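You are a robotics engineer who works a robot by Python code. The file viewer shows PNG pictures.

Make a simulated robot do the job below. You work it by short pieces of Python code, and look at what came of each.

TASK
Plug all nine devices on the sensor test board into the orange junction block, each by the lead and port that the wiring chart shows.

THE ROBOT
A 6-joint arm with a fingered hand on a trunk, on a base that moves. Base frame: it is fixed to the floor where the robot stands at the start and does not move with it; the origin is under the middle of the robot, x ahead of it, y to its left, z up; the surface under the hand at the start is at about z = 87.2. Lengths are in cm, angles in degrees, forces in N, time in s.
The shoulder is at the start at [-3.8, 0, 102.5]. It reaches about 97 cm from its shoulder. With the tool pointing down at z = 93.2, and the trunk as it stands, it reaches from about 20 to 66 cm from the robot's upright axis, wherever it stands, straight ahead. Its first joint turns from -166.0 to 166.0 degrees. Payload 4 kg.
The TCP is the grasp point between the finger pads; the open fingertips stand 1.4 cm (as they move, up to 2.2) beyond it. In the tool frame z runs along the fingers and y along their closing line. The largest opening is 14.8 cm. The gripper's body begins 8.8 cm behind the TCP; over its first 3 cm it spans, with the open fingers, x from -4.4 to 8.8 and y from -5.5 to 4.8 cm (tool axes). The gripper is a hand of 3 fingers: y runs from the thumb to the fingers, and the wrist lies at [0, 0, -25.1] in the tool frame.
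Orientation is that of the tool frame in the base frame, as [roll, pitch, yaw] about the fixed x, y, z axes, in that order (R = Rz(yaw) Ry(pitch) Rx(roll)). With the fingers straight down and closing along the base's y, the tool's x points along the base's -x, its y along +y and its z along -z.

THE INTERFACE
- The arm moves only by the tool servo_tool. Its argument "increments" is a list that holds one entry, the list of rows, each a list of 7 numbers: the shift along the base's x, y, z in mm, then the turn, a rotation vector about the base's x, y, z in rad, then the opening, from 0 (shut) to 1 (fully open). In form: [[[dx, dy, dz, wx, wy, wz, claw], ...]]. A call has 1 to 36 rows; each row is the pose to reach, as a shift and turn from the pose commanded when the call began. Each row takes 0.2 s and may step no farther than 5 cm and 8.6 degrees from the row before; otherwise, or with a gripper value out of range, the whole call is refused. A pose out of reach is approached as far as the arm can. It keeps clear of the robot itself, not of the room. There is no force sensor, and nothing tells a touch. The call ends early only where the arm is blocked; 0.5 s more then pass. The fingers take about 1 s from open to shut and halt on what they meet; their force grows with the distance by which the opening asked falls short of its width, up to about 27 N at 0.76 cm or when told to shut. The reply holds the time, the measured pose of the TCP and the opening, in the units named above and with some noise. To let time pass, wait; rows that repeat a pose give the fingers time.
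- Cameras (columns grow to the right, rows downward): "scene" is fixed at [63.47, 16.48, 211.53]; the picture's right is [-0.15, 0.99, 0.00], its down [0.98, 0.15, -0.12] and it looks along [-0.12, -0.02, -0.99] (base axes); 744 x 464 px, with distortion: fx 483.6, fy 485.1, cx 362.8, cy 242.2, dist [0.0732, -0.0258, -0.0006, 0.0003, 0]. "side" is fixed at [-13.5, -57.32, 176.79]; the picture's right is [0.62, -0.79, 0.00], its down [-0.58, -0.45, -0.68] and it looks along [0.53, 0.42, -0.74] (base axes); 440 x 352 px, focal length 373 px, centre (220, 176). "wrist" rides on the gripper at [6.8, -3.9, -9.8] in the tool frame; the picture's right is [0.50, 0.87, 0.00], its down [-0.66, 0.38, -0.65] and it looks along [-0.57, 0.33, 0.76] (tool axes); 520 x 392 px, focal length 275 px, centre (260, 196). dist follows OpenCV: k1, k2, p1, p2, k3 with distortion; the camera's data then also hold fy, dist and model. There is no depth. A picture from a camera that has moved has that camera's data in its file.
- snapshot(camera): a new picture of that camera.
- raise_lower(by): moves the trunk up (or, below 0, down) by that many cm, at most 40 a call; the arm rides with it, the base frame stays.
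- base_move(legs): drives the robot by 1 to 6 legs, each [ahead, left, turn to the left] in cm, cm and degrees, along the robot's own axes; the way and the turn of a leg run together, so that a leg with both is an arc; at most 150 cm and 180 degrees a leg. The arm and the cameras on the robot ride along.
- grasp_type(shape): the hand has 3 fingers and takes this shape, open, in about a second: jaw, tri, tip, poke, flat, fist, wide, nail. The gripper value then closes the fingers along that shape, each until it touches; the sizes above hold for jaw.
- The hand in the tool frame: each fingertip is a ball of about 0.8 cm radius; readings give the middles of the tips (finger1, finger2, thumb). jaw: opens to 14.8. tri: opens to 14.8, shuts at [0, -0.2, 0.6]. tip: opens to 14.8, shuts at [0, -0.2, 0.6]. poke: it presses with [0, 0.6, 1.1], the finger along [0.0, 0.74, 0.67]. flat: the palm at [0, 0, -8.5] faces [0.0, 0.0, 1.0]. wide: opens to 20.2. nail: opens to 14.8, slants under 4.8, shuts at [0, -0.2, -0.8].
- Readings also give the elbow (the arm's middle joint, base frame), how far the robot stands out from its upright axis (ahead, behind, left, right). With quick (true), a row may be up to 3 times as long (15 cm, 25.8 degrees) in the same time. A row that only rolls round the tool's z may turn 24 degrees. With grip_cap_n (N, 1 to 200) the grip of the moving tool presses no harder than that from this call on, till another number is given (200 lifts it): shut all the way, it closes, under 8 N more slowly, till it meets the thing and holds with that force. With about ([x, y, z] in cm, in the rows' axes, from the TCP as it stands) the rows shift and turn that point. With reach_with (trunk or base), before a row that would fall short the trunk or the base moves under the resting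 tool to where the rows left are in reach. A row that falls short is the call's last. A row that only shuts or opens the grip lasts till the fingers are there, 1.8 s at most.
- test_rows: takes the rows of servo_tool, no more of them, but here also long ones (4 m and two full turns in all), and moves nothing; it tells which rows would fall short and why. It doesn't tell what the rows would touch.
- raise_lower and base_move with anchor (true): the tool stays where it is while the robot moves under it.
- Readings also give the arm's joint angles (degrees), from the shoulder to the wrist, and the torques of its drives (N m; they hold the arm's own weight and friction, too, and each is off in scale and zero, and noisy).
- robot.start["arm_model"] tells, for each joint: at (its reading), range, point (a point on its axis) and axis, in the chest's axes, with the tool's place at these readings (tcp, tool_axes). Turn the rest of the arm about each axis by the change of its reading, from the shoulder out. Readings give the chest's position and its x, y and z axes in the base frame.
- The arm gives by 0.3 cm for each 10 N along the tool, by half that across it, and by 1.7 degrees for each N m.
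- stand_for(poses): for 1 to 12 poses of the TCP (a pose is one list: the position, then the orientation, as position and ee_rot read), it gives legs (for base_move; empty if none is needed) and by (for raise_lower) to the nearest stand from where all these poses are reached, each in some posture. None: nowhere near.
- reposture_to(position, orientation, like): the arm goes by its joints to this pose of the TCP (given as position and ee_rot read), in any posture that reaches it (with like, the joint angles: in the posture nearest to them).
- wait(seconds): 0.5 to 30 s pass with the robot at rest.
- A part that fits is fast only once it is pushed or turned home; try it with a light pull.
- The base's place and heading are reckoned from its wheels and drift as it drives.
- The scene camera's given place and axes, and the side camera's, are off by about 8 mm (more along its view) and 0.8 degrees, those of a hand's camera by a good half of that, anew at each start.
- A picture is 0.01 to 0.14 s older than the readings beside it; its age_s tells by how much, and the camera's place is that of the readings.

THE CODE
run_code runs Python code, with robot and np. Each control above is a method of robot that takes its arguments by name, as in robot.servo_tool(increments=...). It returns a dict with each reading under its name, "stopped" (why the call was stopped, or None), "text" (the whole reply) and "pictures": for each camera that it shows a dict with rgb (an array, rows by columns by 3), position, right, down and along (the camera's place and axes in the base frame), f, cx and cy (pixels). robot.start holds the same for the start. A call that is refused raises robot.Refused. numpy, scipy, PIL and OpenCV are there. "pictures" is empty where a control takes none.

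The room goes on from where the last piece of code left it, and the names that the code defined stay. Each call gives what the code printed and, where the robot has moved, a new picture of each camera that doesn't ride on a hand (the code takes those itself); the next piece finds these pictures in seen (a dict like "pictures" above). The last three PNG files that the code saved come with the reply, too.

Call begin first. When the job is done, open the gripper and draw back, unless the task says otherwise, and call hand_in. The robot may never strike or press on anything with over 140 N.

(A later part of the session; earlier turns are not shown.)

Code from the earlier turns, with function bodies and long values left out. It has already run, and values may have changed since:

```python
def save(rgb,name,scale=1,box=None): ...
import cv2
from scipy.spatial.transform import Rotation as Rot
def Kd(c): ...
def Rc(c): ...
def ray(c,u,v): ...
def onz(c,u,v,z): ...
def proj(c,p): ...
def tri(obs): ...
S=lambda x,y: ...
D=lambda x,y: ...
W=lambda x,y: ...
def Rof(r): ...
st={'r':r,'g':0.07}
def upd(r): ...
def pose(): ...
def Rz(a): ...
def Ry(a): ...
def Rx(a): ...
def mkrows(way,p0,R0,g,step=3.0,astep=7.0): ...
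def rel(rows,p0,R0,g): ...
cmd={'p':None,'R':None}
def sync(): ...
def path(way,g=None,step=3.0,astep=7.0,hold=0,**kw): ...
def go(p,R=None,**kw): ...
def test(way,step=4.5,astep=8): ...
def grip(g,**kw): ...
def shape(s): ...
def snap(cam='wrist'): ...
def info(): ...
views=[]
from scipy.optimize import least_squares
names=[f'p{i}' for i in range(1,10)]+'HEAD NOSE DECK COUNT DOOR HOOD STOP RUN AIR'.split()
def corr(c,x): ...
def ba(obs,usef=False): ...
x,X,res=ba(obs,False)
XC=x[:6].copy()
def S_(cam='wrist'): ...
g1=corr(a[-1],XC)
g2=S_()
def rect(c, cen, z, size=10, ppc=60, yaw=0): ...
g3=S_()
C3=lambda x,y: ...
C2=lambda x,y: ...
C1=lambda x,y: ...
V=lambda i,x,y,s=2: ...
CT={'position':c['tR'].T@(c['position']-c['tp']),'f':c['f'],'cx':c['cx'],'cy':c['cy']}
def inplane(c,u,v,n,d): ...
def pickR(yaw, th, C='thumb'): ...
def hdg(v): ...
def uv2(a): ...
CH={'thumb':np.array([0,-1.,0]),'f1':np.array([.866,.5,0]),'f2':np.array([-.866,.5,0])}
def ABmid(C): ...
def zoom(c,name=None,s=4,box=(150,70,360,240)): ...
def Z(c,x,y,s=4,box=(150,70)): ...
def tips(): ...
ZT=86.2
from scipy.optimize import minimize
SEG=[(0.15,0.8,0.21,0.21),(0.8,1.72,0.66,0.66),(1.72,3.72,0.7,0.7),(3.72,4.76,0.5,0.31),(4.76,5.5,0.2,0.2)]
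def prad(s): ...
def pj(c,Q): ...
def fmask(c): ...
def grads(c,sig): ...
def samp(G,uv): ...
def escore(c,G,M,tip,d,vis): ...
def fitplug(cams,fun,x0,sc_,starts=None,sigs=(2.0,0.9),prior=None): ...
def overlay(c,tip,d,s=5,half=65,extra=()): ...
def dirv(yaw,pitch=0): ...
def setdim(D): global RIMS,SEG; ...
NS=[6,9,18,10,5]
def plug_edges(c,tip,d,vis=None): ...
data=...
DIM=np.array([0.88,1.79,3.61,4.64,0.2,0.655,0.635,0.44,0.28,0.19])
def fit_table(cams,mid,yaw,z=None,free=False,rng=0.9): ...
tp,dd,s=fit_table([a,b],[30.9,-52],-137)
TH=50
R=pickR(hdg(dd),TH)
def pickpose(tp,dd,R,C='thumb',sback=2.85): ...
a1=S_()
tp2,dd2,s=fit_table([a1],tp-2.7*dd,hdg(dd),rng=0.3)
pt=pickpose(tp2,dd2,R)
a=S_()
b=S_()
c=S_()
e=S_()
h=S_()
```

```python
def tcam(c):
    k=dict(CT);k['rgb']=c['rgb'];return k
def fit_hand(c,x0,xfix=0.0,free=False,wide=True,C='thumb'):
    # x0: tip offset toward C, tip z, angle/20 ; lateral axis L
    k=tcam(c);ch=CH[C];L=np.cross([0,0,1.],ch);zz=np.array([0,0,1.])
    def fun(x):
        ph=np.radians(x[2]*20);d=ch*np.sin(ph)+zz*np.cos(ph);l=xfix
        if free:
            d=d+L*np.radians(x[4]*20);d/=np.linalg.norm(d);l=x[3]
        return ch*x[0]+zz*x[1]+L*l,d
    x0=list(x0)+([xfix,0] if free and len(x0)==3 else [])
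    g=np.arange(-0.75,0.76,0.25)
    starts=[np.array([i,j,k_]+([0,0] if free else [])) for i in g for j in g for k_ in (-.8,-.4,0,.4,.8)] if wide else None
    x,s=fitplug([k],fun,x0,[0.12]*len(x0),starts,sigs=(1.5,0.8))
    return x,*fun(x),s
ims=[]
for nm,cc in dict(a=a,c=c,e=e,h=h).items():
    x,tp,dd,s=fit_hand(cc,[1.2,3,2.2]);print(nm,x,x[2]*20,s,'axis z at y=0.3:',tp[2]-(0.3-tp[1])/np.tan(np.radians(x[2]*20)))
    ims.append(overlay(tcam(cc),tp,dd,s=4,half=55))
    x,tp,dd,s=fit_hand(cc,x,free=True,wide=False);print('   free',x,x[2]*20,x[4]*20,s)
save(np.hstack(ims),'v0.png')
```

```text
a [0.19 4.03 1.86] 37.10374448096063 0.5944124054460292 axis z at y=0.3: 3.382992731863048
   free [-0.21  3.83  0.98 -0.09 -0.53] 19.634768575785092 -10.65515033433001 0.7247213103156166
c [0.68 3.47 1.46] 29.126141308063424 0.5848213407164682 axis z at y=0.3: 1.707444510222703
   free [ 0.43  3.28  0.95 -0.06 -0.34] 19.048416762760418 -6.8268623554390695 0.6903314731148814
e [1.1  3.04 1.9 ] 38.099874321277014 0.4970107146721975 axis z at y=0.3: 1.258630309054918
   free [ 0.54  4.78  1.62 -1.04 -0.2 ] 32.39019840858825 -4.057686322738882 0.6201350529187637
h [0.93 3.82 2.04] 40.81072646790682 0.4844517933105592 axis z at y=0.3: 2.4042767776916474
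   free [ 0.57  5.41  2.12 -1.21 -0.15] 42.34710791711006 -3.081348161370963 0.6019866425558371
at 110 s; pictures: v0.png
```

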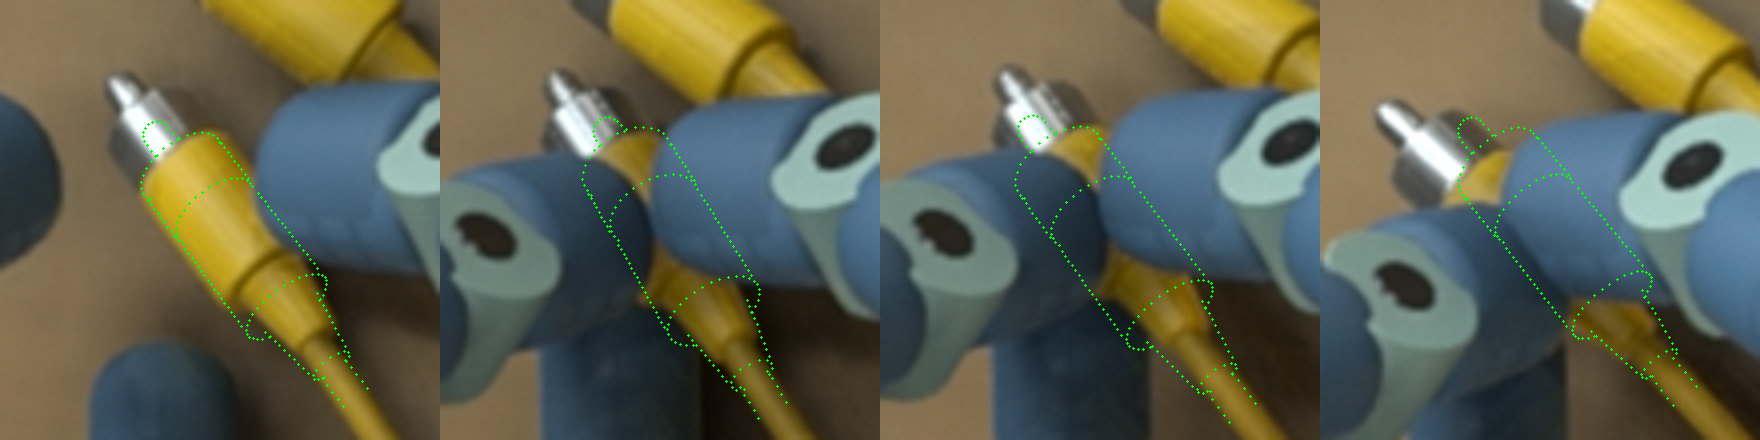

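```python
print(pj(CT,np.array([[0,-1.4,2.7],[0,0.4,0.5],[0,0,0],[1,0,0],[0,1,0],[0,0,1]])))
def seed(p1,p2,s=3,C='thumb'):
    L=np.cross([0,0,1.],CH[C])
    A=inplane(*Z(CT,*p1,s),L,0);B=inplane(*Z(CT,*p2,s),L,0)
    print(A,B,np.linalg.norm(A-B))
    return [A@CH[C],A[2],np.degrees(np.arctan2((A-B)@CH[C],(A-B)[2]))/20]
ims=[]
for nm,cc,p1,p2 in [('a',a,(271,162),(421,360)),('c',c,(1497-1260,166),(1633-1260,371)),('e',e,(233,677-510),(372,876-510)),('h',h,(830-630,685-510),(1020-630,865-510))]:
    x,tp,dd,s=fit_hand(cc,seed(p1,p2),wide=False);print(nm,x,x[2]*20,s,'axis z at y=0.3:',tp[2]-(0.3-tp[1])/np.tan(np.radians(x[2]*20)))
    x,tp,dd,s=fit_hand(cc,x,free=True,wide=False);print('   free',x,x[2]*20,x[4]*20,s)
    ims.append(overlay(tcam(cc),tp,dd,s=4,half=55))
save(np.hstack(ims),'v0.png')
```

```text
[[227.43 138.25]
 [256.35 176.75]
 [248.97 179.68]
 [259.56 164.62]
 [266.92 187.89]
 [249.54 167.55]]
[ 0.   -0.79  5.03] [0.   2.44 0.74] 5.366587518788186
a [0.57 4.37 1.94] 38.8636547384841 0.618644002414873 axis z at y=0.3: 3.295486017215545
   free [1.04 3.43 1.98 0.67 0.07] 39.54837581033282 1.3324563898650736 0.6999949959014187
[ 0.   -1.46  4.17] [ 0.    1.4  -0.17] 5.200530176757942
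c [1.35 3.86 1.55] 31.057121684283633 0.5636901466864331 axis z at y=0.3: 1.1138015367005232
   free [ 1.53  3.05  1.65  0.38 -0.06] 32.921158710587875 -1.1573644666168115 0.6227473549746462
[ 0.   -1.54  4.05] [ 0.    1.39 -0.06] 5.041471925001992
e [1.49 3.78 1.84] 36.88659832830484 0.6107026001226765 axis z at y=0.3: 1.3941685385855744
   free [1.52 3.51 1.83 0.26 0.09] 36.642875391017135 1.722009584754972 0.6405573901945317
[ 0.   -2.11  3.17] [0.   1.77 0.47] 4.724896666056545
h [2.1  3.23 2.74] 54.821797820285454 0.5961170983009129 axis z at y=0.3: 1.5379318703650227
   free [ 2.03  3.17  2.5  -0.04 -0.18] 49.96761728484423 -3.684494694438846 0.6135466019982277
at 110 s; pictures: v0.png
```

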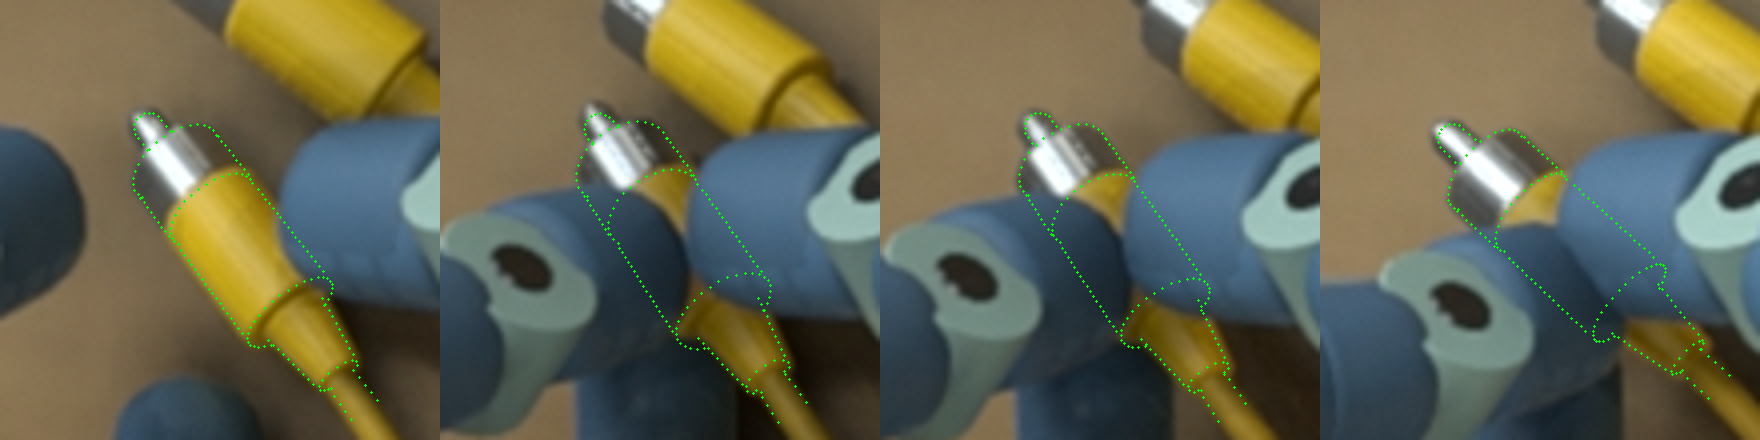

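```python
for cc in (a1,a,b,c,e,h):
    print(cc['tp'],cc['position'],cc['tR'].T@(cc['position']-cc['tp']),cc['age_s'],pj(cc,tp2))
print(pt,tp2,R.T@(tp2-pt),R.T@dd2)
save(np.vstack([np.hstack([a1['rgb'],a['rgb'],b['rgb']]),np.hstack([c['rgb'],e['rgb'],h['rgb']])]),'v0.png')
```

```text
[ 31.18 -52.    89.39] [ 30.64 -42.7   98.68] [  7.17  -3.28 -10.53] 0.052 [253.22 139.51]
[ 31.59 -51.46  88.13] [ 30.76 -42.17  97.36] [  7.36  -3.38 -10.32] 0.026 [229.55 137.99]
[ 31.44 -51.46  87.87] [ 30.79 -42.28  97.36] [  7.15  -3.54 -10.53] 0.04 [230.94 137.26]
[ 31.46 -51.51  87.69] [ 30.69 -42.23  97.07] [  7.31  -3.47 -10.45] 0.045 [226.68 139.15]
[ 31.47 -51.64  89.3 ] [ 30.87 -42.26  98.72] [  7.27  -3.38 -10.62] 0.039 [248.16 136.32]
[ 31.47 -51.64  89.29] [ 30.88 -42.26  98.71] [  7.26  -3.37 -10.63] 0.039 [248.01 136.14]
[ 31.38 -51.56  87.81] [ 29.29 -53.56  86.85] [-0.03 -1.12  2.83] [-0.01 -0.64  0.77]
at 110 s; pictures: v0.png
```

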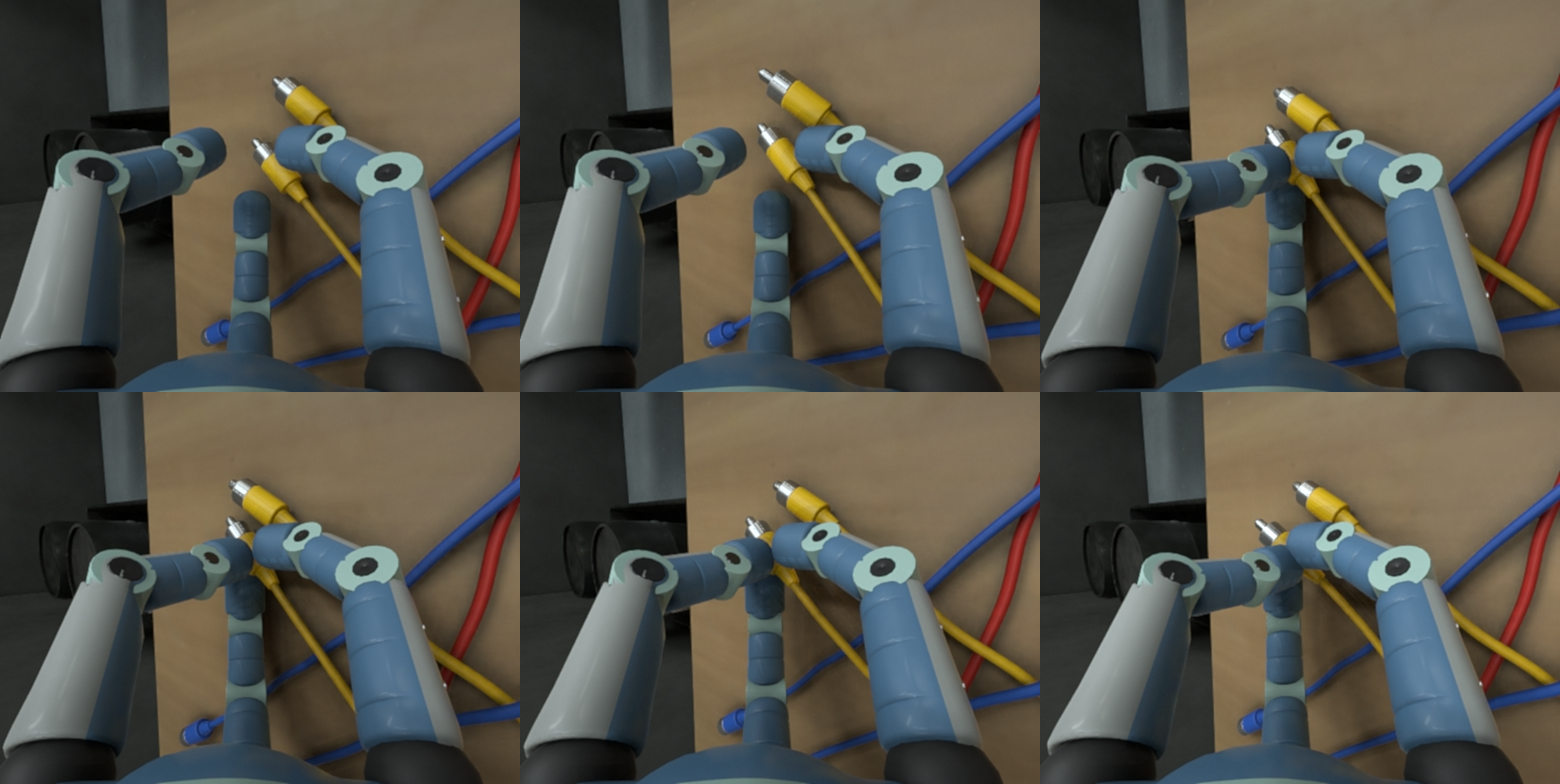

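```python
save(np.hstack([rect(cc,[31,-53],86.85,16,32) for cc in (a1,a,e)]),'v0.png')
```

```text
at 110 s; pictures: v0.png
```

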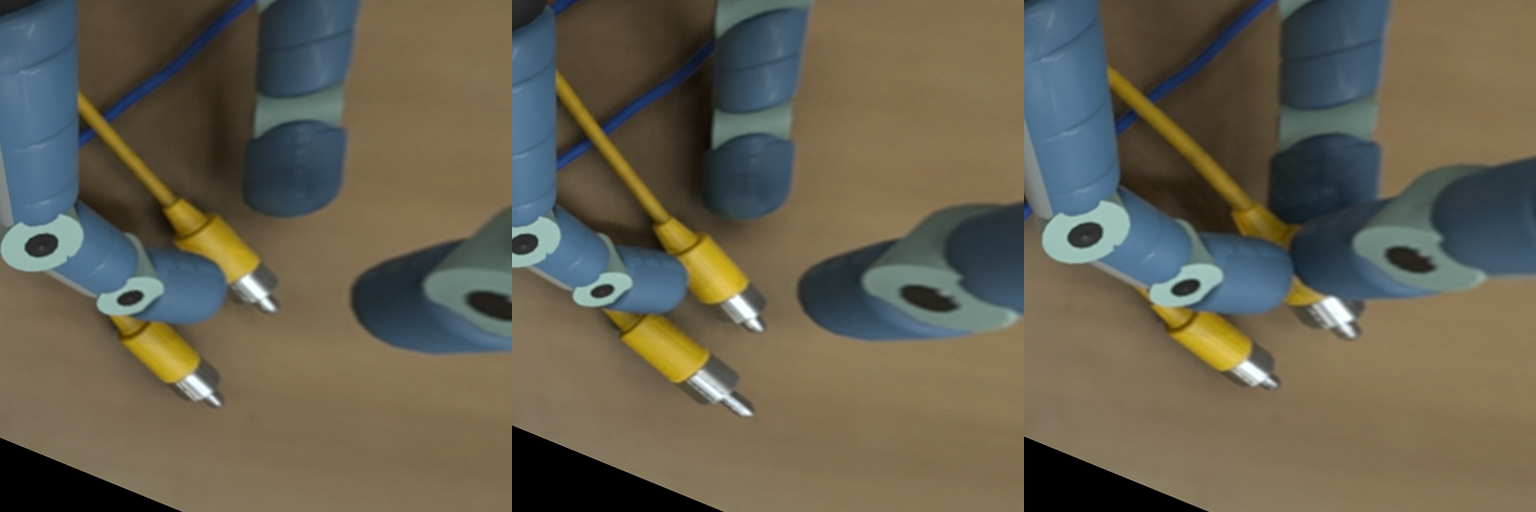

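```python
R2=pickR(-115,38)
p2=np.array([35.0,-53.8,88.35])
go(p2+[0,0,1.2],R2,step=1.5,astep=4)
go(p2,R2,step=0.5,hold=2)
grip(0.19)
go(p2+[0,0,4],R2,step=1,hold=3); upd(robot.wait(seconds=1)); a=S_()
tp,dd,s=fit_table([a],[35,-53.8],-120,rng=1.2);print(tp,hdg(dd),s)
save(np.hstack([overlay(a,tp,dd,s=4,half=98),cv2.resize(a['rgb'],None,fx=2,fy=2)]),'v0.png')
```

```text
[ 35.54 -54.6   86.85] -101.48110322021893 0.2864380583850064
at 117 s; pictures: scene, side, v0.png
```

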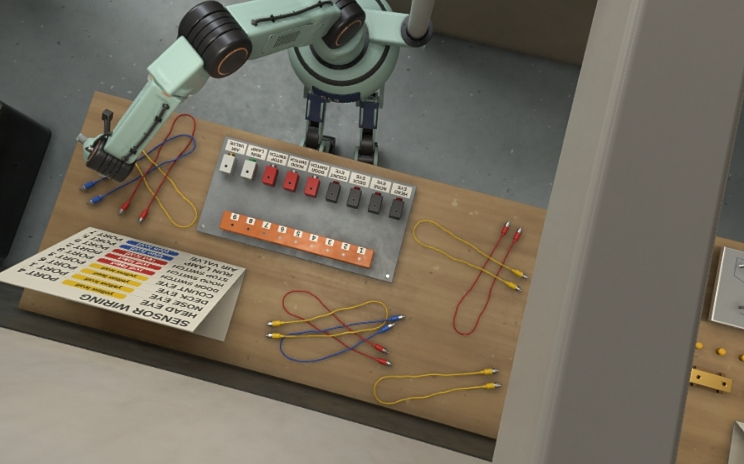

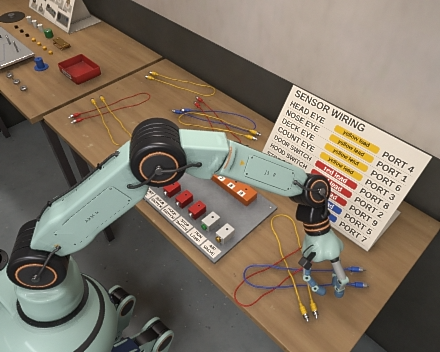

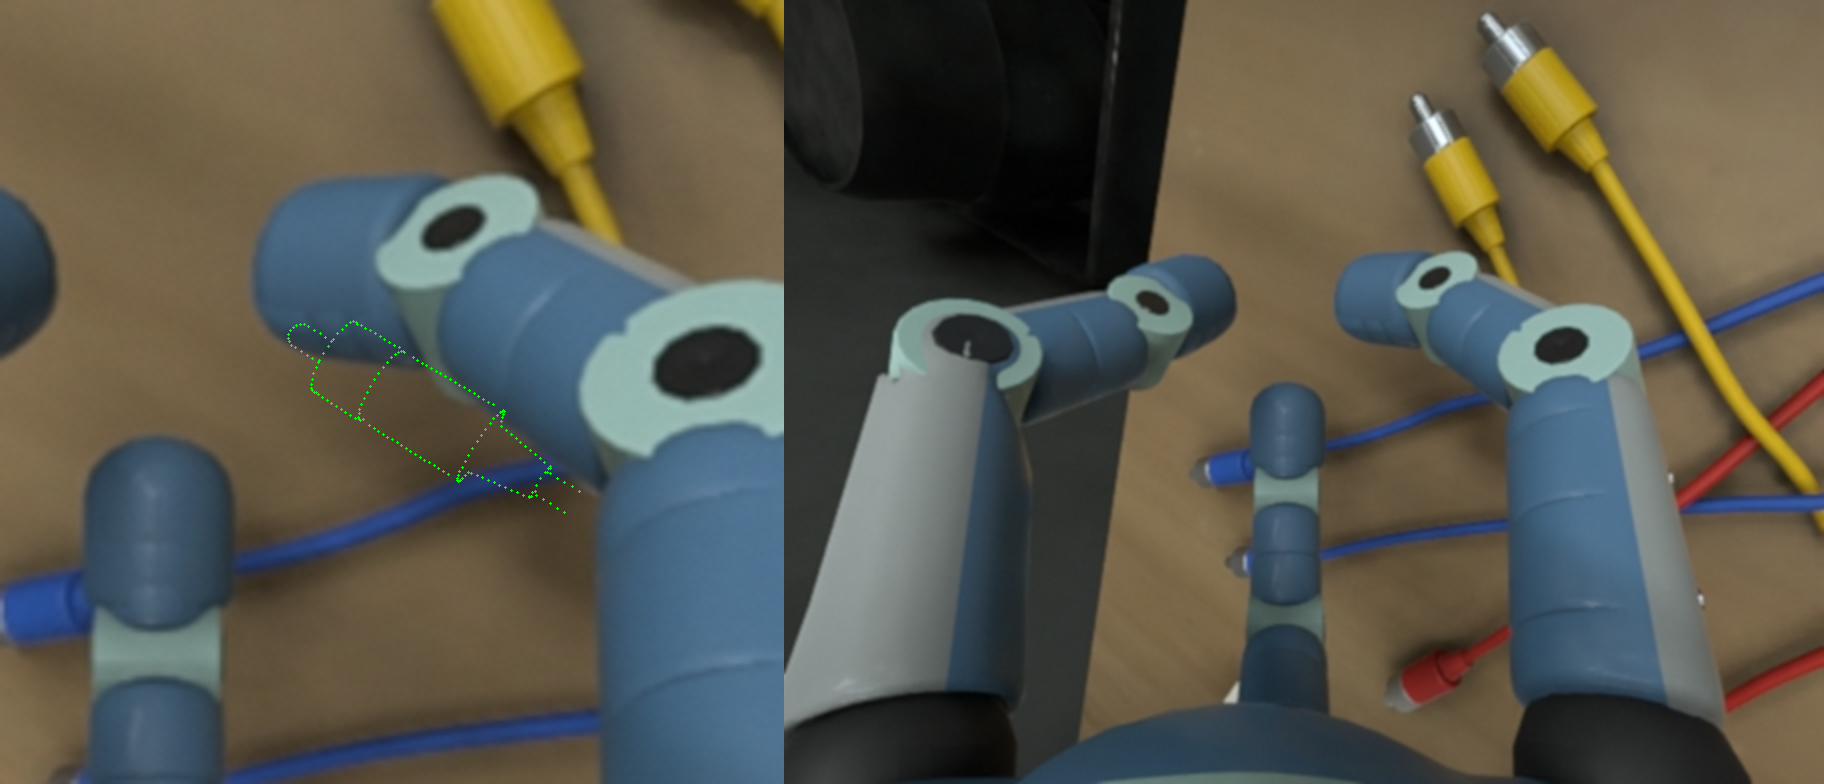

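```python
def insR(az,phi,C='thumb'):
    # plug vertical, hand leaning by phi toward heading az (finger C on that, low, side)
    h=uv2(az);t=np.radians(phi)
    z=-h*np.sin(t)+np.array([0,0,-np.cos(t)]);ch=h*np.cos(t)+np.array([0,0,-np.sin(t)])
    y=-ch;R=np.array([np.cross(y,z),y,z]).T
    return R@Rz({'thumb':0,'f1':-120,'f2':120}[C])
SK=dict(zip(names,X))
go(cmd['p']+[0,0,12],g=0.5)
go([40,-30,104],pickR(-90,0))
go([44,-8,102],pickR(-20,0))
V2=[]
def look(p,R):
    go(p,R,hold=2);upd(robot.wait(seconds=0.5));V2.append(S_());print(st['r']['joint angles'])
look(SK['p6']+[-2,0,5],insR(173,37))
look(SK['p3']+[-2,0,5],insR(173,37))
look(SK['p3']+[-2,0,5],insR(173,0))
save(np.hstack([c['rgb'] for c in V2]),'v0.png')
save(np.hstack([rect(V2[0],SK['p6'],90.35,5,100),rect(V2[1],SK['p3'],90.35,5,100),rect(V2[2],SK['p3'],90.35,5,100)]),'v1.png')
```

```text
[8.2, 1.0, 0.0, 125.8, 19.9, 6.1, -19.9]
[-11.8, 3.5, 0.0, 122.4, -60.5, 14.8, 73.2]
[-6.6, 18.6, 0.0, 88.6, -1.3, 62.2, 14.1]
at 133 s; pictures: scene, side, v0.png, v1.png
```

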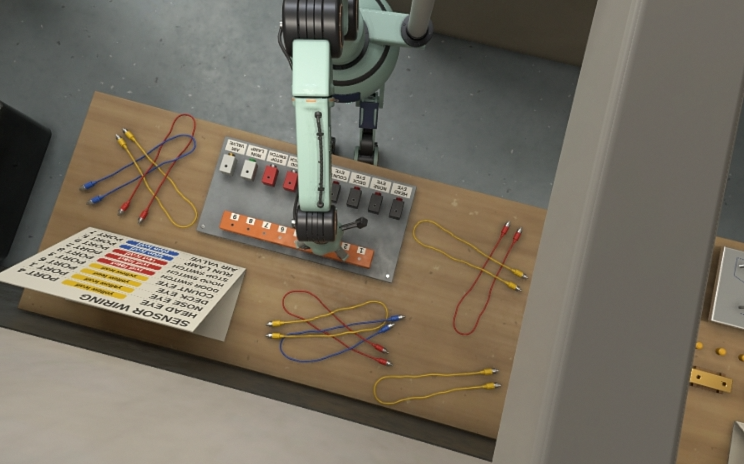

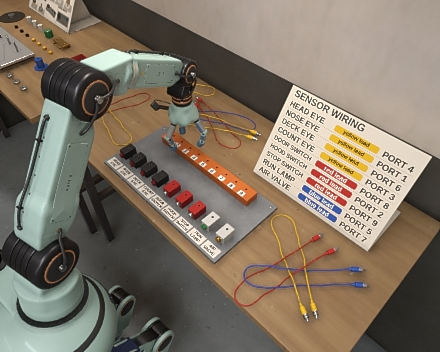

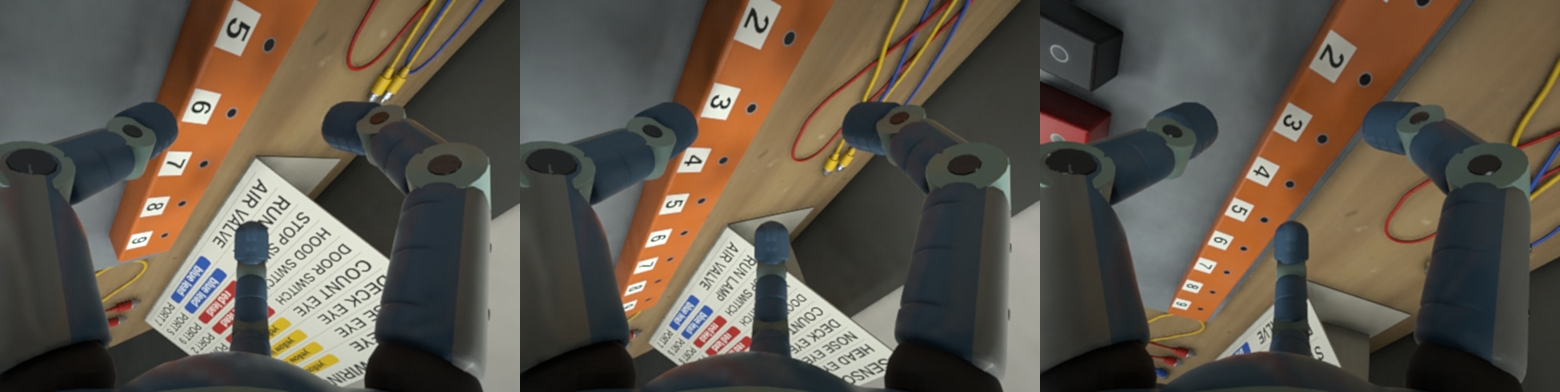

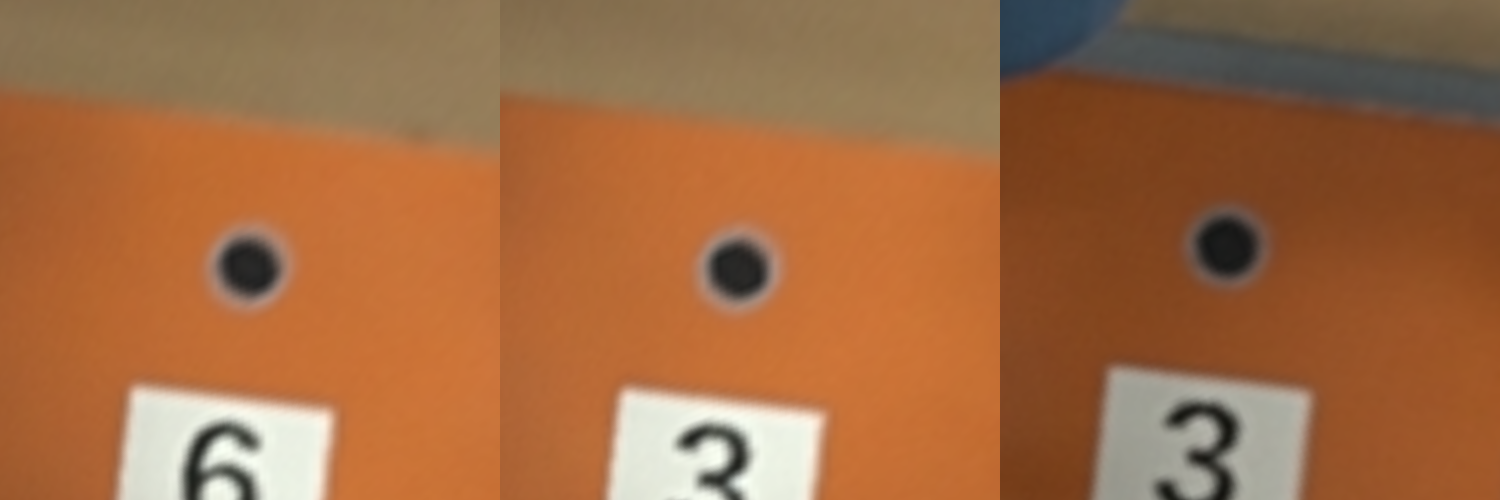

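```python
def ringfind(c,p,rng=0.6,ppc=40):
    size=2*rng+1.4
    I=np.sqrt(rect(c,p,p[2],size,ppc).astype(np.float32));n=I.shape[0]
    k=int(0.6*ppc);t=np.arange(-k,k+1)/ppc;A,B=np.meshgrid(t,t);rr=np.hypot(A,B)+1e-6
    I=cv2.GaussianBlur(I,(0,0),1.2)
    gx=cv2.Sobel(I,cv2.CV_32F,1,0)/8*ppc;gy=cv2.Sobel(I,cv2.CV_32F,0,1)/8*ppc
    mag=np.sqrt((gx**2+gy**2).sum(2))[...,None];nrm=np.tanh(mag/12)/(mag+1e-6);gx*=nrm;gy*=nrm
    sc=0
    for r0,wd in ((0.32,0.04),(0.44,0.04)):
        wgt=np.exp(-0.5*((rr-r0)/wd)**2);wgt/=wgt.sum()
        v=np.dstack([cv2.filter2D(gx[...,j],-1,(wgt*A/rr).astype(np.float32))+cv2.filter2D(gy[...,j],-1,(wgt*B/rr).astype(np.float32)) for j in range(3)])
        sc=sc+np.linalg.norm(v,axis=2)
    m=int(rng*ppc);c0=n//2;sub=sc[c0-m:c0+m+1,c0-m:c0+m+1]
    j,i=np.unravel_index(sub.argmax(),sub.shape);j+=c0-m;i+=c0-m
    dx=0.5*(sc[j,i-1]-sc[j,i+1])/(sc[j,i-1]-2*sc[j,i]+sc[j,i+1]-1e-9);dy=0.5*(sc[j-1,i]-sc[j+1,i])/(sc[j-1,i]-2*sc[j,i]+sc[j+1,i]-1e-9)
    q=np.array([p[0]-(j+np.clip(dy,-1,1)-(n-1)/2)/ppc,p[1]-(i+np.clip(dx,-1,1)-(n-1)/2)/ppc,p[2]])
    return q,float(sc[j,i])
look(SK['p5']+[-3,0,5],insR(135,37))
look(SK['p5']+[-3,0,5],insR(215,37))
look(SK['COUNT']+[0,0,6],insR(130,37))
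look(SK['COUNT']+[0,0,6],insR(225,37))
look(SK['STOP']+[0,0,6],insR(173,0))
look(SK['DOOR']+[0,0,6],insR(90,30))
look(SK['DOOR']+[0,0,6],insR(0,0))
look(SK['p5']+[0,0,6],insR(0,0))
look(SK['p5']+[0,0,6],insR(80,35))
ALL=[corr(v,XC) for v in views]+V2
ob2=[]
for i,c in enumerate(ALL):
    fm=fmask(c);o=[]
    for n in names:
        u=pj(c,SK[n]);dist=np.linalg.norm(SK[n]-c['position'])
        if not(8<u[0]<512 and 8<u[1]<384) or dist>36 or (SK[n]-c['position'])@c['along']<0: continue
        if (c['position'][2]-90.3)/dist<0.4: continue
        q,s=ringfind(c,SK[n],0.45)
        if s>0.55: ob2.append([i,n,*pj(c,q)]);o.append(f'{n}:{s:.2f}{(q-SK[n])[:2]}')
    print(i,' '.join(o))
```

```text
[-12.1, 6.5, 0.0, 118.0, -59.1, 38.5, 102.1]
OFF 0.21681762739298616 38.80111511344002 clock: 138.0
position: [47.86, -2.64, 95.43]
ee_rot: [142.7, 0.0, 86.2]
grip_width: 7.42
shape: tip
fingertips: [[3.9, 2.15, 0.54], [-3.93, 2.32, 0.6], [0.05, -4.5, 0.58]]
joint angles: [2.7, -0.2, 0.0, 127.5, -4.6, 4.7, 5.8]
joint torques: [-1.04, -14.48, 1.14, -3.25, 0.0, -0.44, 0.01]
elbow: [6.73, -0.26, 138.86]
out of reach, approached as far as the arm can: row 7 (row 7: the arm can't take that pose from this posture; short by 0.1 cm and 5.0 degrees)
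joints allow a turn about the tool's z of: [180.0, -190.0]
trunk travel left (down, up): [-17.5, 14.2]
robot x, y, heading: [0.0, 0.21, -0.2]
stands out: [51.5, 31.3, 35.3, 26.0]
chest position: [-6.82, -0.02, 103.16]
chest axes: [[0.9823, 0.0, -0.1874], [0.0, 1.0, 0.0], [0.1874, 0.0, 0.9823]]
Traceback (most recent call last):
  File "code29", line 20, in <module>
    look(SK['p5']+[-3,0,5],insR(215,37))
    ~~~~^^^^^^^^^^^^^^^^^^^^^^^^^^^^^^^^
  File "code28", line 14, in look
    go(p,R,hold=2);upd(robot.wait(seconds=0.5));V2.append(S_());print(st['r']['joint angles'])
    ~~^^^^^^^^^^^^
  File "code5", line 45, in go
    def go(p,R=None,**kw): return path([(p,R)],**kw)
                                  ~~~~^^^^^^^^^^^^^^
  File "code5", line 43, in path
    print('OFF',e,ea,r['text']); sync(); raise RuntimeError('move fell short')
                                         ^^^^^^^^^^^^^^^^^^^^^^^^^^^^^^^^^^^^^
RuntimeError: move fell short
at 138 s; pictures: scene, side
```

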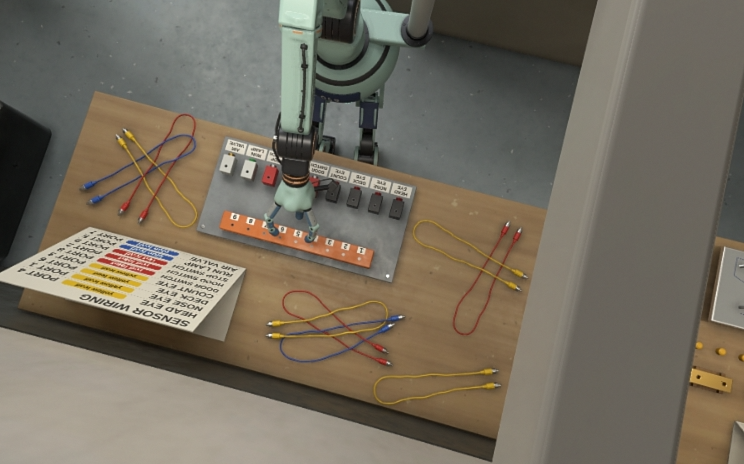

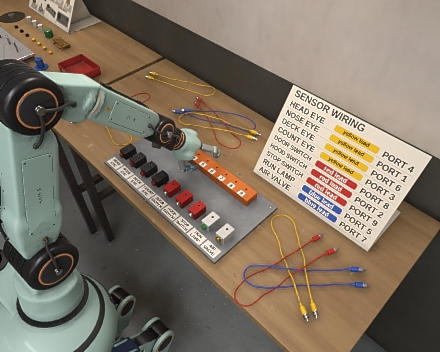

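```python
AM=robot.start['arm_model'];JI=[0,1,3,4,5,6]
AAT=np.array(AM['at'])[JI];APT=np.array(AM['point'])[JI];AAX=np.array(AM['axis'])[JI];AAX/=np.linalg.norm(AAX,axis=1)[:,None]
ARG=np.array(AM['range'])[JI];ATC=np.array(AM['tcp']);ATR=np.array(AM['tool_axes']).T
def rodr(a,t):
    K=np.array([[0,-a[2],a[1]],[a[2],0,-a[0]],[-a[1],a[0],0]]);return np.eye(3)+np.sin(t)*K+(1-np.cos(t))*K@K
def chest():
    r=st['r'];return np.array(r['chest position']),np.array(r['chest axes']).T
def fk(q,ch=None):
    cp,cR=ch or chest();R=cR.copy();t=cp.copy();ax=[];ps=[]
    for i in range(6):
        ax.append(R@AAX[i]);ps.append(R@APT[i]+t)
        Q=rodr(AAX[i],np.radians(q[i]-AAT[i]));t=t+R@(APT[i]-Q@APT[i]);R=R@Q
    return R@ATC+t,R@ATR,np.array(ax),np.array(ps)
def ik(p,R,q,ch=None,it=30):
    q=np.array(q,float)
    for k in range(it):
        pp,RR,ax,ps=fk(q,ch);e=np.r_[p-pp,20*Rot.from_matrix(R@RR.T).as_rotvec()]
        if np.abs(e).max()<0.01: break
        J=np.vstack([np.cross(ax,pp-ps).T,20*ax.T]);dq=J.T@np.linalg.solve(J@J.T+0.3*np.eye(6),e)
        q+=np.degrees(dq)/max(1,np.abs(dq).max()/0.4)
    return q,np.abs(e).max()
def qnow(): return np.array(st['r']['joint angles'])[JI]
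def plan(way,q=None,ch=None,p0=None,R0=None,verbose=False):
    q=qnow() if q is None else q;Q=[];bad=None
    for p,R in mkrows(way,cmd['p'] if p0 is None else p0,cmd['R'] if R0 is None else R0,0,3,7):
        q2,e=ik(p,R,q,ch)
        if e>0.2: bad=bad or 'reach'
        if (q2<ARG[:,0]+1.5).any() or (q2>ARG[:,1]-1.5).any(): bad=bad or f'limit {q2}'
        if np.abs(q2-q).max()>25: bad=bad or f'jump {q2}'
        q=q2;Q.append(q)
    return bad,np.array(Q)
print(fk(qnow())[0],pose()[0],np.degrees(Rot.from_matrix(fk(qnow())[1]@pose()[1].T).magnitude()))
def safe(way,**kw):
    bad,Q=plan(way)
    if bad: raise RuntimeError('plan: '+bad)
    return path(way,**kw)
def look(p,az,phi):
    safe([(cmd['p']+[0,0,2],None),(np.r_[p[:2],99],insR(az,0)),(p,insR(az,phi))],hold=2);upd(robot.wait(seconds=0.5));V2.append(S_());print(st['r']['joint angles'])
go(cmd['p']+[0,0,3],insR(176,0))
look(SK['p5']+[-3,0,5],215,37)
look(SK['COUNT']+[0,0,6],120,37)
look(SK['COUNT']+[0,0,6],235,37)
look(SK['STOP']+[0,0,6],173,0)
look(SK['DOOR']+[0,0,6],90,30)
look(SK['DOOR']+[0,0,6],20,0)
look(SK['p5']+[0,0,6],20,0)
look(SK['p5']+[0,0,6],80,35)
ALL=[corr(v,XC) for v in views]+V2
ob2=[]
for i,c in enumerate(ALL):
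    fm=fmask(c);o=[]
    for n in names:
        u=pj(c,SK[n]);dist=np.linalg.norm(SK[n]-c['position'])
        if not(8<u[0]<512 and 8<u[1]<384) or dist>36 or (SK[n]-c['position'])@c['along']<0: continue
        if (c['position'][2]-90.3)/dist<0.4: continue
        q,s=ringfind(c,SK[n],0.45)
        if s>0.55: ob2.append([i,n,*pj(c,q)]);o.append(f'{n}:{s:.2f}{(q-SK[n])[:2]}')
    print(i,' '.join(o))
```

```text
[47.75 -2.64 95.56] [47.86 -2.64 95.43] 0.10543815572758465
[17.2, 5.3, 0.0, 120.1, 62.3, 35.7, -101.0]
[-30.8, 2.0, 0.0, 124.3, -52.4, 58.5, 124.9]
[14.1, -5.3, 0.0, 132.6, 58.5, 44.1, -113.2]
[19.4, 0.2, 0.0, 115.7, 4.5, 54.3, -15.0]
[-17.8, 4.3, 0.0, 116.1, -35.4, 64.1, 127.6]
[1.0, -1.1, 0.0, 116.7, 0.3, 53.5, 158.9]
[2.8, 18.6, 0.0, 86.5, 0.6, 64.1, 157.0]
[-12.5, 27.0, 0.0, 80.6, -35.0, 79.4, 124.7]
0 p1:1.48[-0.02  0.01] p2:1.47[-0.06  0.08] p3:1.53[-0.05  0.06] p4:1.58[-0.02 -0.01] p5:1.55[-0.05 -0.06] HEAD:1.43[0.04 0.06]
1 p1:1.50[0.01 0.02] p2:1.52[-0.01  0.09] p3:1.54[0.01 0.08] p4:1.59[0.04 0.08] p5:1.55[0.03 0.03] p6:1.59[ 0.07 -0.01] p7:1.58[ 0.08 -0.02] p8:1.61[ 0.09 -0.03]
2 p4:1.58[-0.02 -0.02] p5:1.55[-0.05 -0.07] p6:1.58[-0.02 -0.03] p7:1.56[-0.02 -0.05] p8:1.58[-0.01 -0.03] p9:1.61[ 0.01 -0.01]
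3 p8:1.50[-0.14  0.  ] p9:1.51[-0.11  0.02]
4 p5:1.44[-0.03 -0.06] p6:1.45[ 0.02 -0.02] p7:1.48[ 0.03 -0.06] p8:1.47[ 0.05 -0.04] p9:1.48[ 0.08 -0.03] COUNT:0.60[ 0.32 -0.23] DOOR:1.52[ 0.05 -0.03] HOOD:1.56[0.08 0.02] STOP:1.41[ 0.11 -0.02] RUN:1.45[ 0.07 -0.06] AIR:1.75[ 0.02 -0.03]
5 p1:1.44[-0.11  0.05] p2:0.80[-0.32  0.08] p3:1.48[-0.12  0.14] p4:1.51[-0.08  0.11] p5:1.51[-0.09  0.07] HEAD:1.31[-0.01  0.02] NOSE:1.17[0.01 0.02] DECK:1.16[-0.02  0.06] COUNT:1.38[-0.05  0.08] DOOR:1.58[-0.05  0.03] HOOD:1.66[-0.03 -0.03]
6 p1:1.49[ 0.11 -0.02] p2:1.56[0.07 0.01] p3:1.66[ 0.06 -0.01] p4:1.73[ 0.07 -0.02] HEAD:1.02[0.1  0.04] NOSE:1.24[ 0.12 -0.03] DECK:1.39[ 0.06 -0.03] COUNT:1.49[ 0.03 -0.04]
7 p4:1.44[-0.03 -0.04] p5:1.49[-0.06 -0.12] p6:1.57[-0.06 -0.04] p7:1.61[-0.04 -0.09] p8:1.68[-0.05 -0.06] p9:1.72[-0.04 -0.02] COUNT:1.01[ 0.05 -0.16] DOOR:1.51[ 0.02 -0.1 ] HOOD:1.62[0.01 0.  ] STOP:1.70[0.01 0.  ] RUN:1.67[-0.02 -0.01]
8 p2:1.16[-0.07 -0.01] p3:1.51[-0.07  0.02] p4:1.55[-0.03  0.06] p5:1.54[-0.05 -0.01] p6:1.55[-0.02 -0.01] p7:1.52[-0.02 -0.03] p8:1.57[-0.01 -0.03] p9:1.59[ 0.   -0.03] DECK:1.75[0.03 0.03] COUNT:1.42[0.   0.06]
9 p5:1.66[0.05 0.04] p6:1.64[0.03 0.  ] p7:1.56[0.06 0.04] p8:1.50[0.04 0.05] p9:1.46[0.05 0.08] DOOR:1.66[0.01 0.03] HOOD:1.58[-0.03 -0.02] STOP:1.50[-0.05 -0.09] RUN:1.79[-0.06 -0.09]
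10 p1:1.60[-0.02  0.01] p2:1.55[-0.06  0.11] p3:1.52[-0.05  0.11] p4:1.48[-0.06  0.04] p5:1.41[-0.08  0.03] NOSE:1.44[-0.   -0.05] DECK:1.36[-0.04 -0.02] COUNT:1.24[-0.08 -0.05] DOOR:1.35[-0.13 -0.13]
11 p1:1.63[-0.02 -0.04] p2:1.65[-0.01  0.02] p3:1.54[0.   0.02] p4:1.64[-0.01 -0.01] p5:1.52[ 0.02 -0.03] p6:1.67[-0.03 -0.07] HEAD:1.27[-0.08  0.01] NOSE:1.27[-0.02 -0.05] DECK:1.39[ 0.01 -0.06] COUNT:1.62[ 0.   -0.04] DOOR:1.06[-0.02 -0.07] HOOD:1.72[-0.03 -0.05]
12 p5:1.66[-0.02  0.02] p6:1.65[-0.05  0.03] p7:1.67[0.03 0.02] p8:1.67[0.03 0.05] p9:1.65[0.06 0.1 ] DECK:1.32[0.04 0.09] COUNT:1.31[0.02 0.08] DOOR:1.52[-0.    0.06] HOOD:1.30[-0.05  0.08] STOP:1.34[-0.02  0.05] RUN:1.50[0.01 0.06]
13 p5:1.71[-0.16  0.01] p6:1.74[-0.12 -0.03] p7:1.62[-0.17  0.05] p8:1.55[-0.18  0.1 ] p9:1.44[-0.18  0.15]
14 p2:1.70[-0.23  0.13] p3:1.73[-0.23  0.14] p4:1.64[-0.19  0.08] p5:1.55[-0.23  0.09] p6:1.46[-0.2  -0.05] p7:1.30[-0.22  0.12]
15 p2:1.69[0.02 0.24] p3:1.71[0.02 0.24] p4:1.69[0.01 0.19] p5:1.60[0.   0.18] p6:1.54[-0.01  0.07] p7:1.44[0.02 0.19] p8:1.41[0.02 0.18] p9:1.37[0.02 0.21] COUNT:1.40[0.02 0.15] DOOR:0.92[-0.08  0.18]
16 p4:1.00[0.06 0.18] p5:1.74[0.02 0.15] p6:1.65[0.02 0.05] p7:1.49[0.02 0.19] p8:1.33[0.01 0.23] STOP:1.36[-0.21 -0.21]
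17 p1:1.48[-0.32 -0.16] p2:1.53[-0.38 -0.09] p3:1.60[-0.35 -0.05] p4:1.67[-0.26  0.02] p5:1.68[-0.3  -0.01] p6:1.67[-0.2  -0.02] p7:1.65[-0.25  0.02]
18 p5:1.51[-0.33  0.4 ] p6:1.37[-0.3   0.36] COUNT:1.43[-0.08  0.23] DOOR:1.66[-0.11  0.23] HOOD:1.38[-0.13  0.21]
19 p2:1.24[-0.4  -0.05] p3:1.23[-0.37 -0.02] p4:1.32[-0.25 -0.02] p5:1.36[-0.32 -0.07] p6:1.03[-0.15 -0.09] HEAD:1.04[-0.06  0.07] NOSE:1.32[-0.08  0.02] DECK:1.44[-0.15  0.01] COUNT:1.48[-0.17  0.01] DOOR:0.74[-0.15 -0.05]
20 p6:1.70[-0.1   0.09] p7:0.62[-0.49  0.22] p8:1.09[-0.17  0.15] p9:1.53[-0.1   0.21] HOOD:1.62[0.05 0.07] STOP:1.74[0.06 0.02] RUN:1.73[0.02 0.02] AIR:1.76[-0.03  0.22]
21 p9:1.31[0.02 0.46] COUNT:1.40[0.17 0.14] DOOR:1.67[0.13 0.13] HOOD:1.66[0.09 0.11] STOP:1.49[0.09 0.12] RUN:1.74[0.13 0.31]
22 NOSE:1.22[0.15 0.07] DECK:1.47[0.09 0.  ] COUNT:1.49[ 0.06 -0.03] DOOR:1.72[ 0.02 -0.06] HOOD:1.68[-0.01 -0.06]
23 p1:1.55[0.08 0.1 ] p2:1.59[0.07 0.08] p3:1.63[0.07 0.05] p4:1.71[0.02 0.06] p5:1.76[ 0.04 -0.03] p6:1.77[-0.02 -0.04] p7:1.70[ 0.06 -0.06] NOSE:0.89[0.08 0.11] DECK:1.06[0.16 0.19] COUNT:1.35[0.08 0.03] DOOR:1.43[0.01 0.01] HOOD:0.59[0.03 0.14] STOP:0.95[ 0.41 -0.19]
24 p4:1.49[0.08 0.19] p5:1.58[0.12 0.18] p6:1.61[0.06 0.13] p7:1.51[0.21 0.28] p8:0.63[-0.49  0.14] DOOR:1.19[0.03 0.15] HOOD:1.07[-0.04  0.11]
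at 174 s; pictures: scene, side
```

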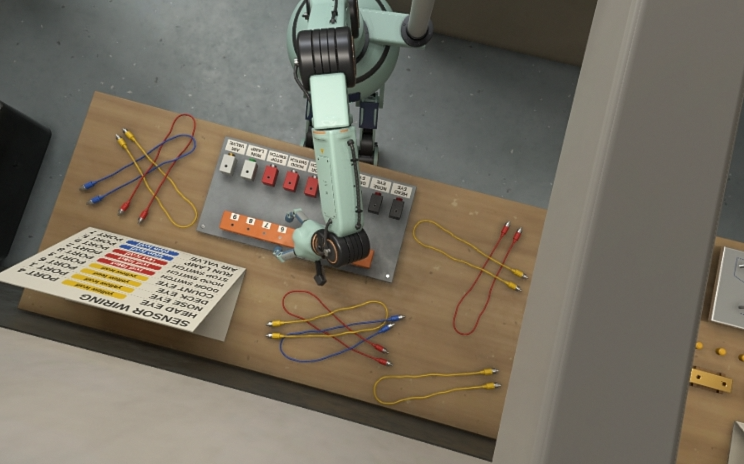

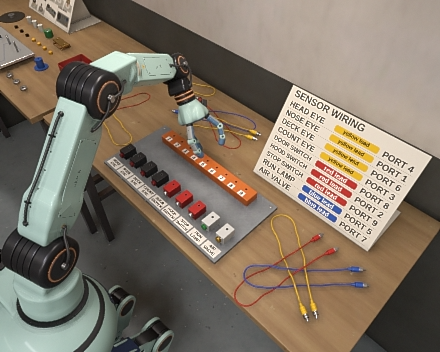

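```python
ob3=[]
for i,n,u,v in ob2:
    q=onz(ALL[i],u,v,SK[n][2]);s=ringfind(ALL[i],q,0.1)[1]
    if s>1.2 and np.abs(q-SK[n]).max()<0.44: ob3.append([i,n,u,v])
def board(b):
    # x,y of p5, yaw, z ports, z dev, port pitch, dev pitch, dev dx, dev dy
    e=np.array([-np.sin(b[2]),np.cos(b[2]),0]);f=np.array([np.cos(b[2]),np.sin(b[2]),0]);k=(4-np.arange(9))[:,None]
    return np.vstack([np.array([b[0],b[1],b[3]])+e*k*b[5],np.array([b[0],b[1],b[4]])+f*b[7]+e*(b[8]+k*b[6])])
b0=np.array([50.7,-2.5,np.radians(-7.2),90.35,90.3,4.2,5.7,-14.3,0])
nV=len(ALL);byv={i:[o for o in ob3 if o[0]==i] for i in range(nV)}
def shiftcam(c,t,w):
    c=dict(c);R=Rot.from_rotvec(w).as_matrix()@Rc(c);c['right'],c['down'],c['along']=R.T;c['position']=c['position']+t;return c
def f(z,sp=0.07,sr=0.1):
    B=board(z[7:16]);out=[]
    for i in range(nV):
        if not byv[i]: continue
        d=z[16+6*i:22+6*i];c=shiftcam(corr(ALL[i],z[:7]),d[:3],np.radians(d[3:]))
        out.append(((pj(c,B[[names.index(o[1]) for o in byv[i]]])-np.array([o[2:] for o in byv[i]]))/0.2).ravel())
    D=z[16:].reshape(-1,6)
    return np.concatenate(out+[D[:,:3].ravel()/sp,D[:,3:].ravel()/sr])
s=least_squares(f,np.r_[np.zeros(7),b0,np.zeros(6*nV)],loss='soft_l1',f_scale=2)
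z=s.x;print(z[:3],np.degrees(z[3:6]),z[6]*275,z[7:16],np.degrees(z[9]));r_=f(z);print(r_[:-6*nV].std()*0.2)
print(np.c_[np.arange(nV),z[16:].reshape(-1,6)])
cov=np.linalg.inv(s.jac.T@s.jac);print(np.sqrt(np.diag(cov))[:16]*100)
```

```text
[-0.16 -0.17  0.19] [-0.09  0.34  0.1 ] 0.4813714552853366 [ 50.67  -2.5   -0.12  90.09  90.08   4.2    5.7  -14.3    0.  ] -7.133506361799361
0.052079311201469726
[[ 0.    0.   -0.02 -0.06 -0.02  0.01  0.05]
 [ 1.   -0.07 -0.   -0.01 -0.    0.06 -0.08]
 [ 2.   -0.05  0.01  0.04  0.01  0.02  0.04]
 [ 3.    0.04 -0.05 -0.01 -0.04 -0.03 -0.05]
 [ 4.   -0.01  0.01  0.01  0.02  0.    0.01]
 [ 5.    0.07 -0.03  0.05 -0.06 -0.04 -0.  ]
 [ 6.   -0.04  0.04 -0.04 -0.01  0.03  0.02]
 [ 7.    0.01 -0.05  0.11  0.02  0.    0.02]
 [ 8.   -0.01  0.02 -0.05 -0.01 -0.    0.01]
 [ 9.   -0.03  0.01 -0.04  0.02  0.02  0.01]
 [10.    0.01  0.01 -0.04  0.04 -0.04 -0.01]
 [11.    0.04  0.04 -0.06 -0.01  0.02 -0.1 ]
 [12.    0.06 -0.05  0.07  0.05 -0.   -0.01]
 [13.   -0.02  0.1  -0.   -0.01  0.01  0.03]
 [14.    0.04  0.05 -0.    0.07 -0.02 -0.04]
 [15.   -0.01 -0.08  0.03  0.03  0.01 -0.  ]
 [16.   -0.07 -0.03 -0.08  0.04 -0.02 -0.03]
 [17.    0.02  0.01  0.02  0.03 -0.02 -0.06]
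 [18.    0.06  0.04  0.07 -0.04 -0.04  0.09]
 [19.    0.1  -0.04 -0.05 -0.06 -0.04  0.02]
 [20.    0.03  0.01  0.03 -0.02 -0.03 -0.13]
 [21.   -0.06  0.01  0.06 -0.    0.04  0.09]
 [22.   -0.03  0.02  0.01  0.    0.02  0.05]
 [23.   -0.05 -0.01 -0.04  0.05  0.02  0.07]
 [24.   -0.02 -0.01  0.   -0.01  0.01 -0.01]]
[2.5  4.15 4.53 0.06 0.1  0.09 0.11 2.04 1.95 0.12 5.87 5.92 0.64 0.87 2.19 0.56]
at 174 s; pictures: none, as the robot has not moved
```

```python
XC1=XC.copy();XC2=z[:7].copy();XC2[6]=0
BRD=z[7:16].copy();BRD[3]=BRD[4]=90.09;SK=dict(zip(names,board(BRD)))
def S_(cam='wrist'):
    c=snap(cam); return corr(corr(c,XC1),XC2[:6]) if cam=='wrist' else c
AL2=[corr(c,XC2[:6]) for c in ALL]
pp=np.array([c['tR'].T@(c['position']-c['tp']) for c in AL2[6:]]);print(pp.mean(0),pp.std(0))
RR=Rot.from_matrix([c['tR'].T@Rc(c) for c in AL2[6:]]).mean().as_matrix()
CT['position']=pp.mean(0);CT['right'],CT['down'],CT['along']=RR.T
print(CT)
U=lambda c:corr(c,XC2[:6])
print(tri([(U(g3),)+C3(390,332)[1:],(U(g2),)+C2(645,441)[1:],(U(g1),)+C1(379,411)[1:]]))
tp,dd,s=fit_table([U(g1),U(g2),U(g3)],[31.1,-51.9],-137,free=True,rng=0);print(tp,dd,s)
tp,dd,s=fit_table([U(g1),U(g2),U(g3)],[28.1,-49.9],-135,free=True,rng=0);print(tp,dd,s)
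V=lambda i,x,y,s=2:(AL2[i],(x+.5)/s-.5,(y+.5)/s-.5)
print('screwL',tri([V(0,672,346),V(5,686,544),V(6,172,222,1)]))
print('corner',tri([V(2,227,269),V(4,279,503),V(3,1040-(1244-832)*1.25,784-378*1.25)]))
for nm,cc,p1,p2 in [('c',c,(1497-1260,166),(1633-1260,371)),('e',e,(233,677-510),(372,876-510)),('h',h,(830-630,685-510),(1020-630,865-510))][1:]:
    x,tp,dd,s=fit_hand(cc,seed(p1,p2),wide=False);print(nm,x,x[2]*20,s)
    x,tp,dd,s=fit_hand(cc,x,free=True,wide=False);print('   free',x,x[2]*20,x[4]*20,s)
seed((303*.75,253*.75),(568*.75,498*.75))
```

```text
[  7.01  -3.73 -10.2 ] [0.11 0.1  0.1 ]
{'position': array([  7.01,  -3.73, -10.2 ]), 'f': 275.3, 'cx': 260.0, 'cy': 196.0, 'right': array([ 0.51,  0.86, -0.01]), 'down': array([-0.65,  0.38, -0.66]), 'along': array([-0.56,  0.34,  0.76])}
(array([ 29.17, -53.79,  86.59]), [array([ 0.41, -0.73]), array([ 0.49, -0.51]), array([-0.4 ,  0.44])])
[ 29.18 -53.77  86.58] [-0.71 -0.7  -0.05] 0.7196183132687471
[ 26.16 -51.8   86.56] [-0.69 -0.72 -0.07] 0.7187317472236666
screwL (array([55.98, 22.13, 86.97]), [array([ 0.14, -0.16]), array([-0.  ,  0.56]), array([ 0.34, -0.3 ])])
corner (array([ 50.74, -28.95,  87.4 ]), [array([-0.49,  0.31]), array([ 0.41, -0.09]), array([ 0.01, -0.16])])
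[ 0.   -1.63  4.05] [ 0.    1.23 -0.02] 4.969260067336771
e [1.55 3.87 1.77] 35.34273496758316 0.6266297154958238
   free [1.59 3.7  1.81 0.17 0.08] 36.273614774036304 1.6706628168985016 0.6335143724661884
[ 0.   -2.19  3.17] [0.   1.61 0.49] 4.650358456538523
h [2.21 3.25 2.73] 54.59528511400379 0.5938207256279302
   free [ 2.1   3.39  2.49 -0.15 -0.18] 49.8426570689524 -3.600866406259123 0.6166547051444222
[ 0.   -1.66  3.14] [0.   2.33 0.44] 4.816975986862958
at 174 s; pictures: none, as the robot has not moved
```

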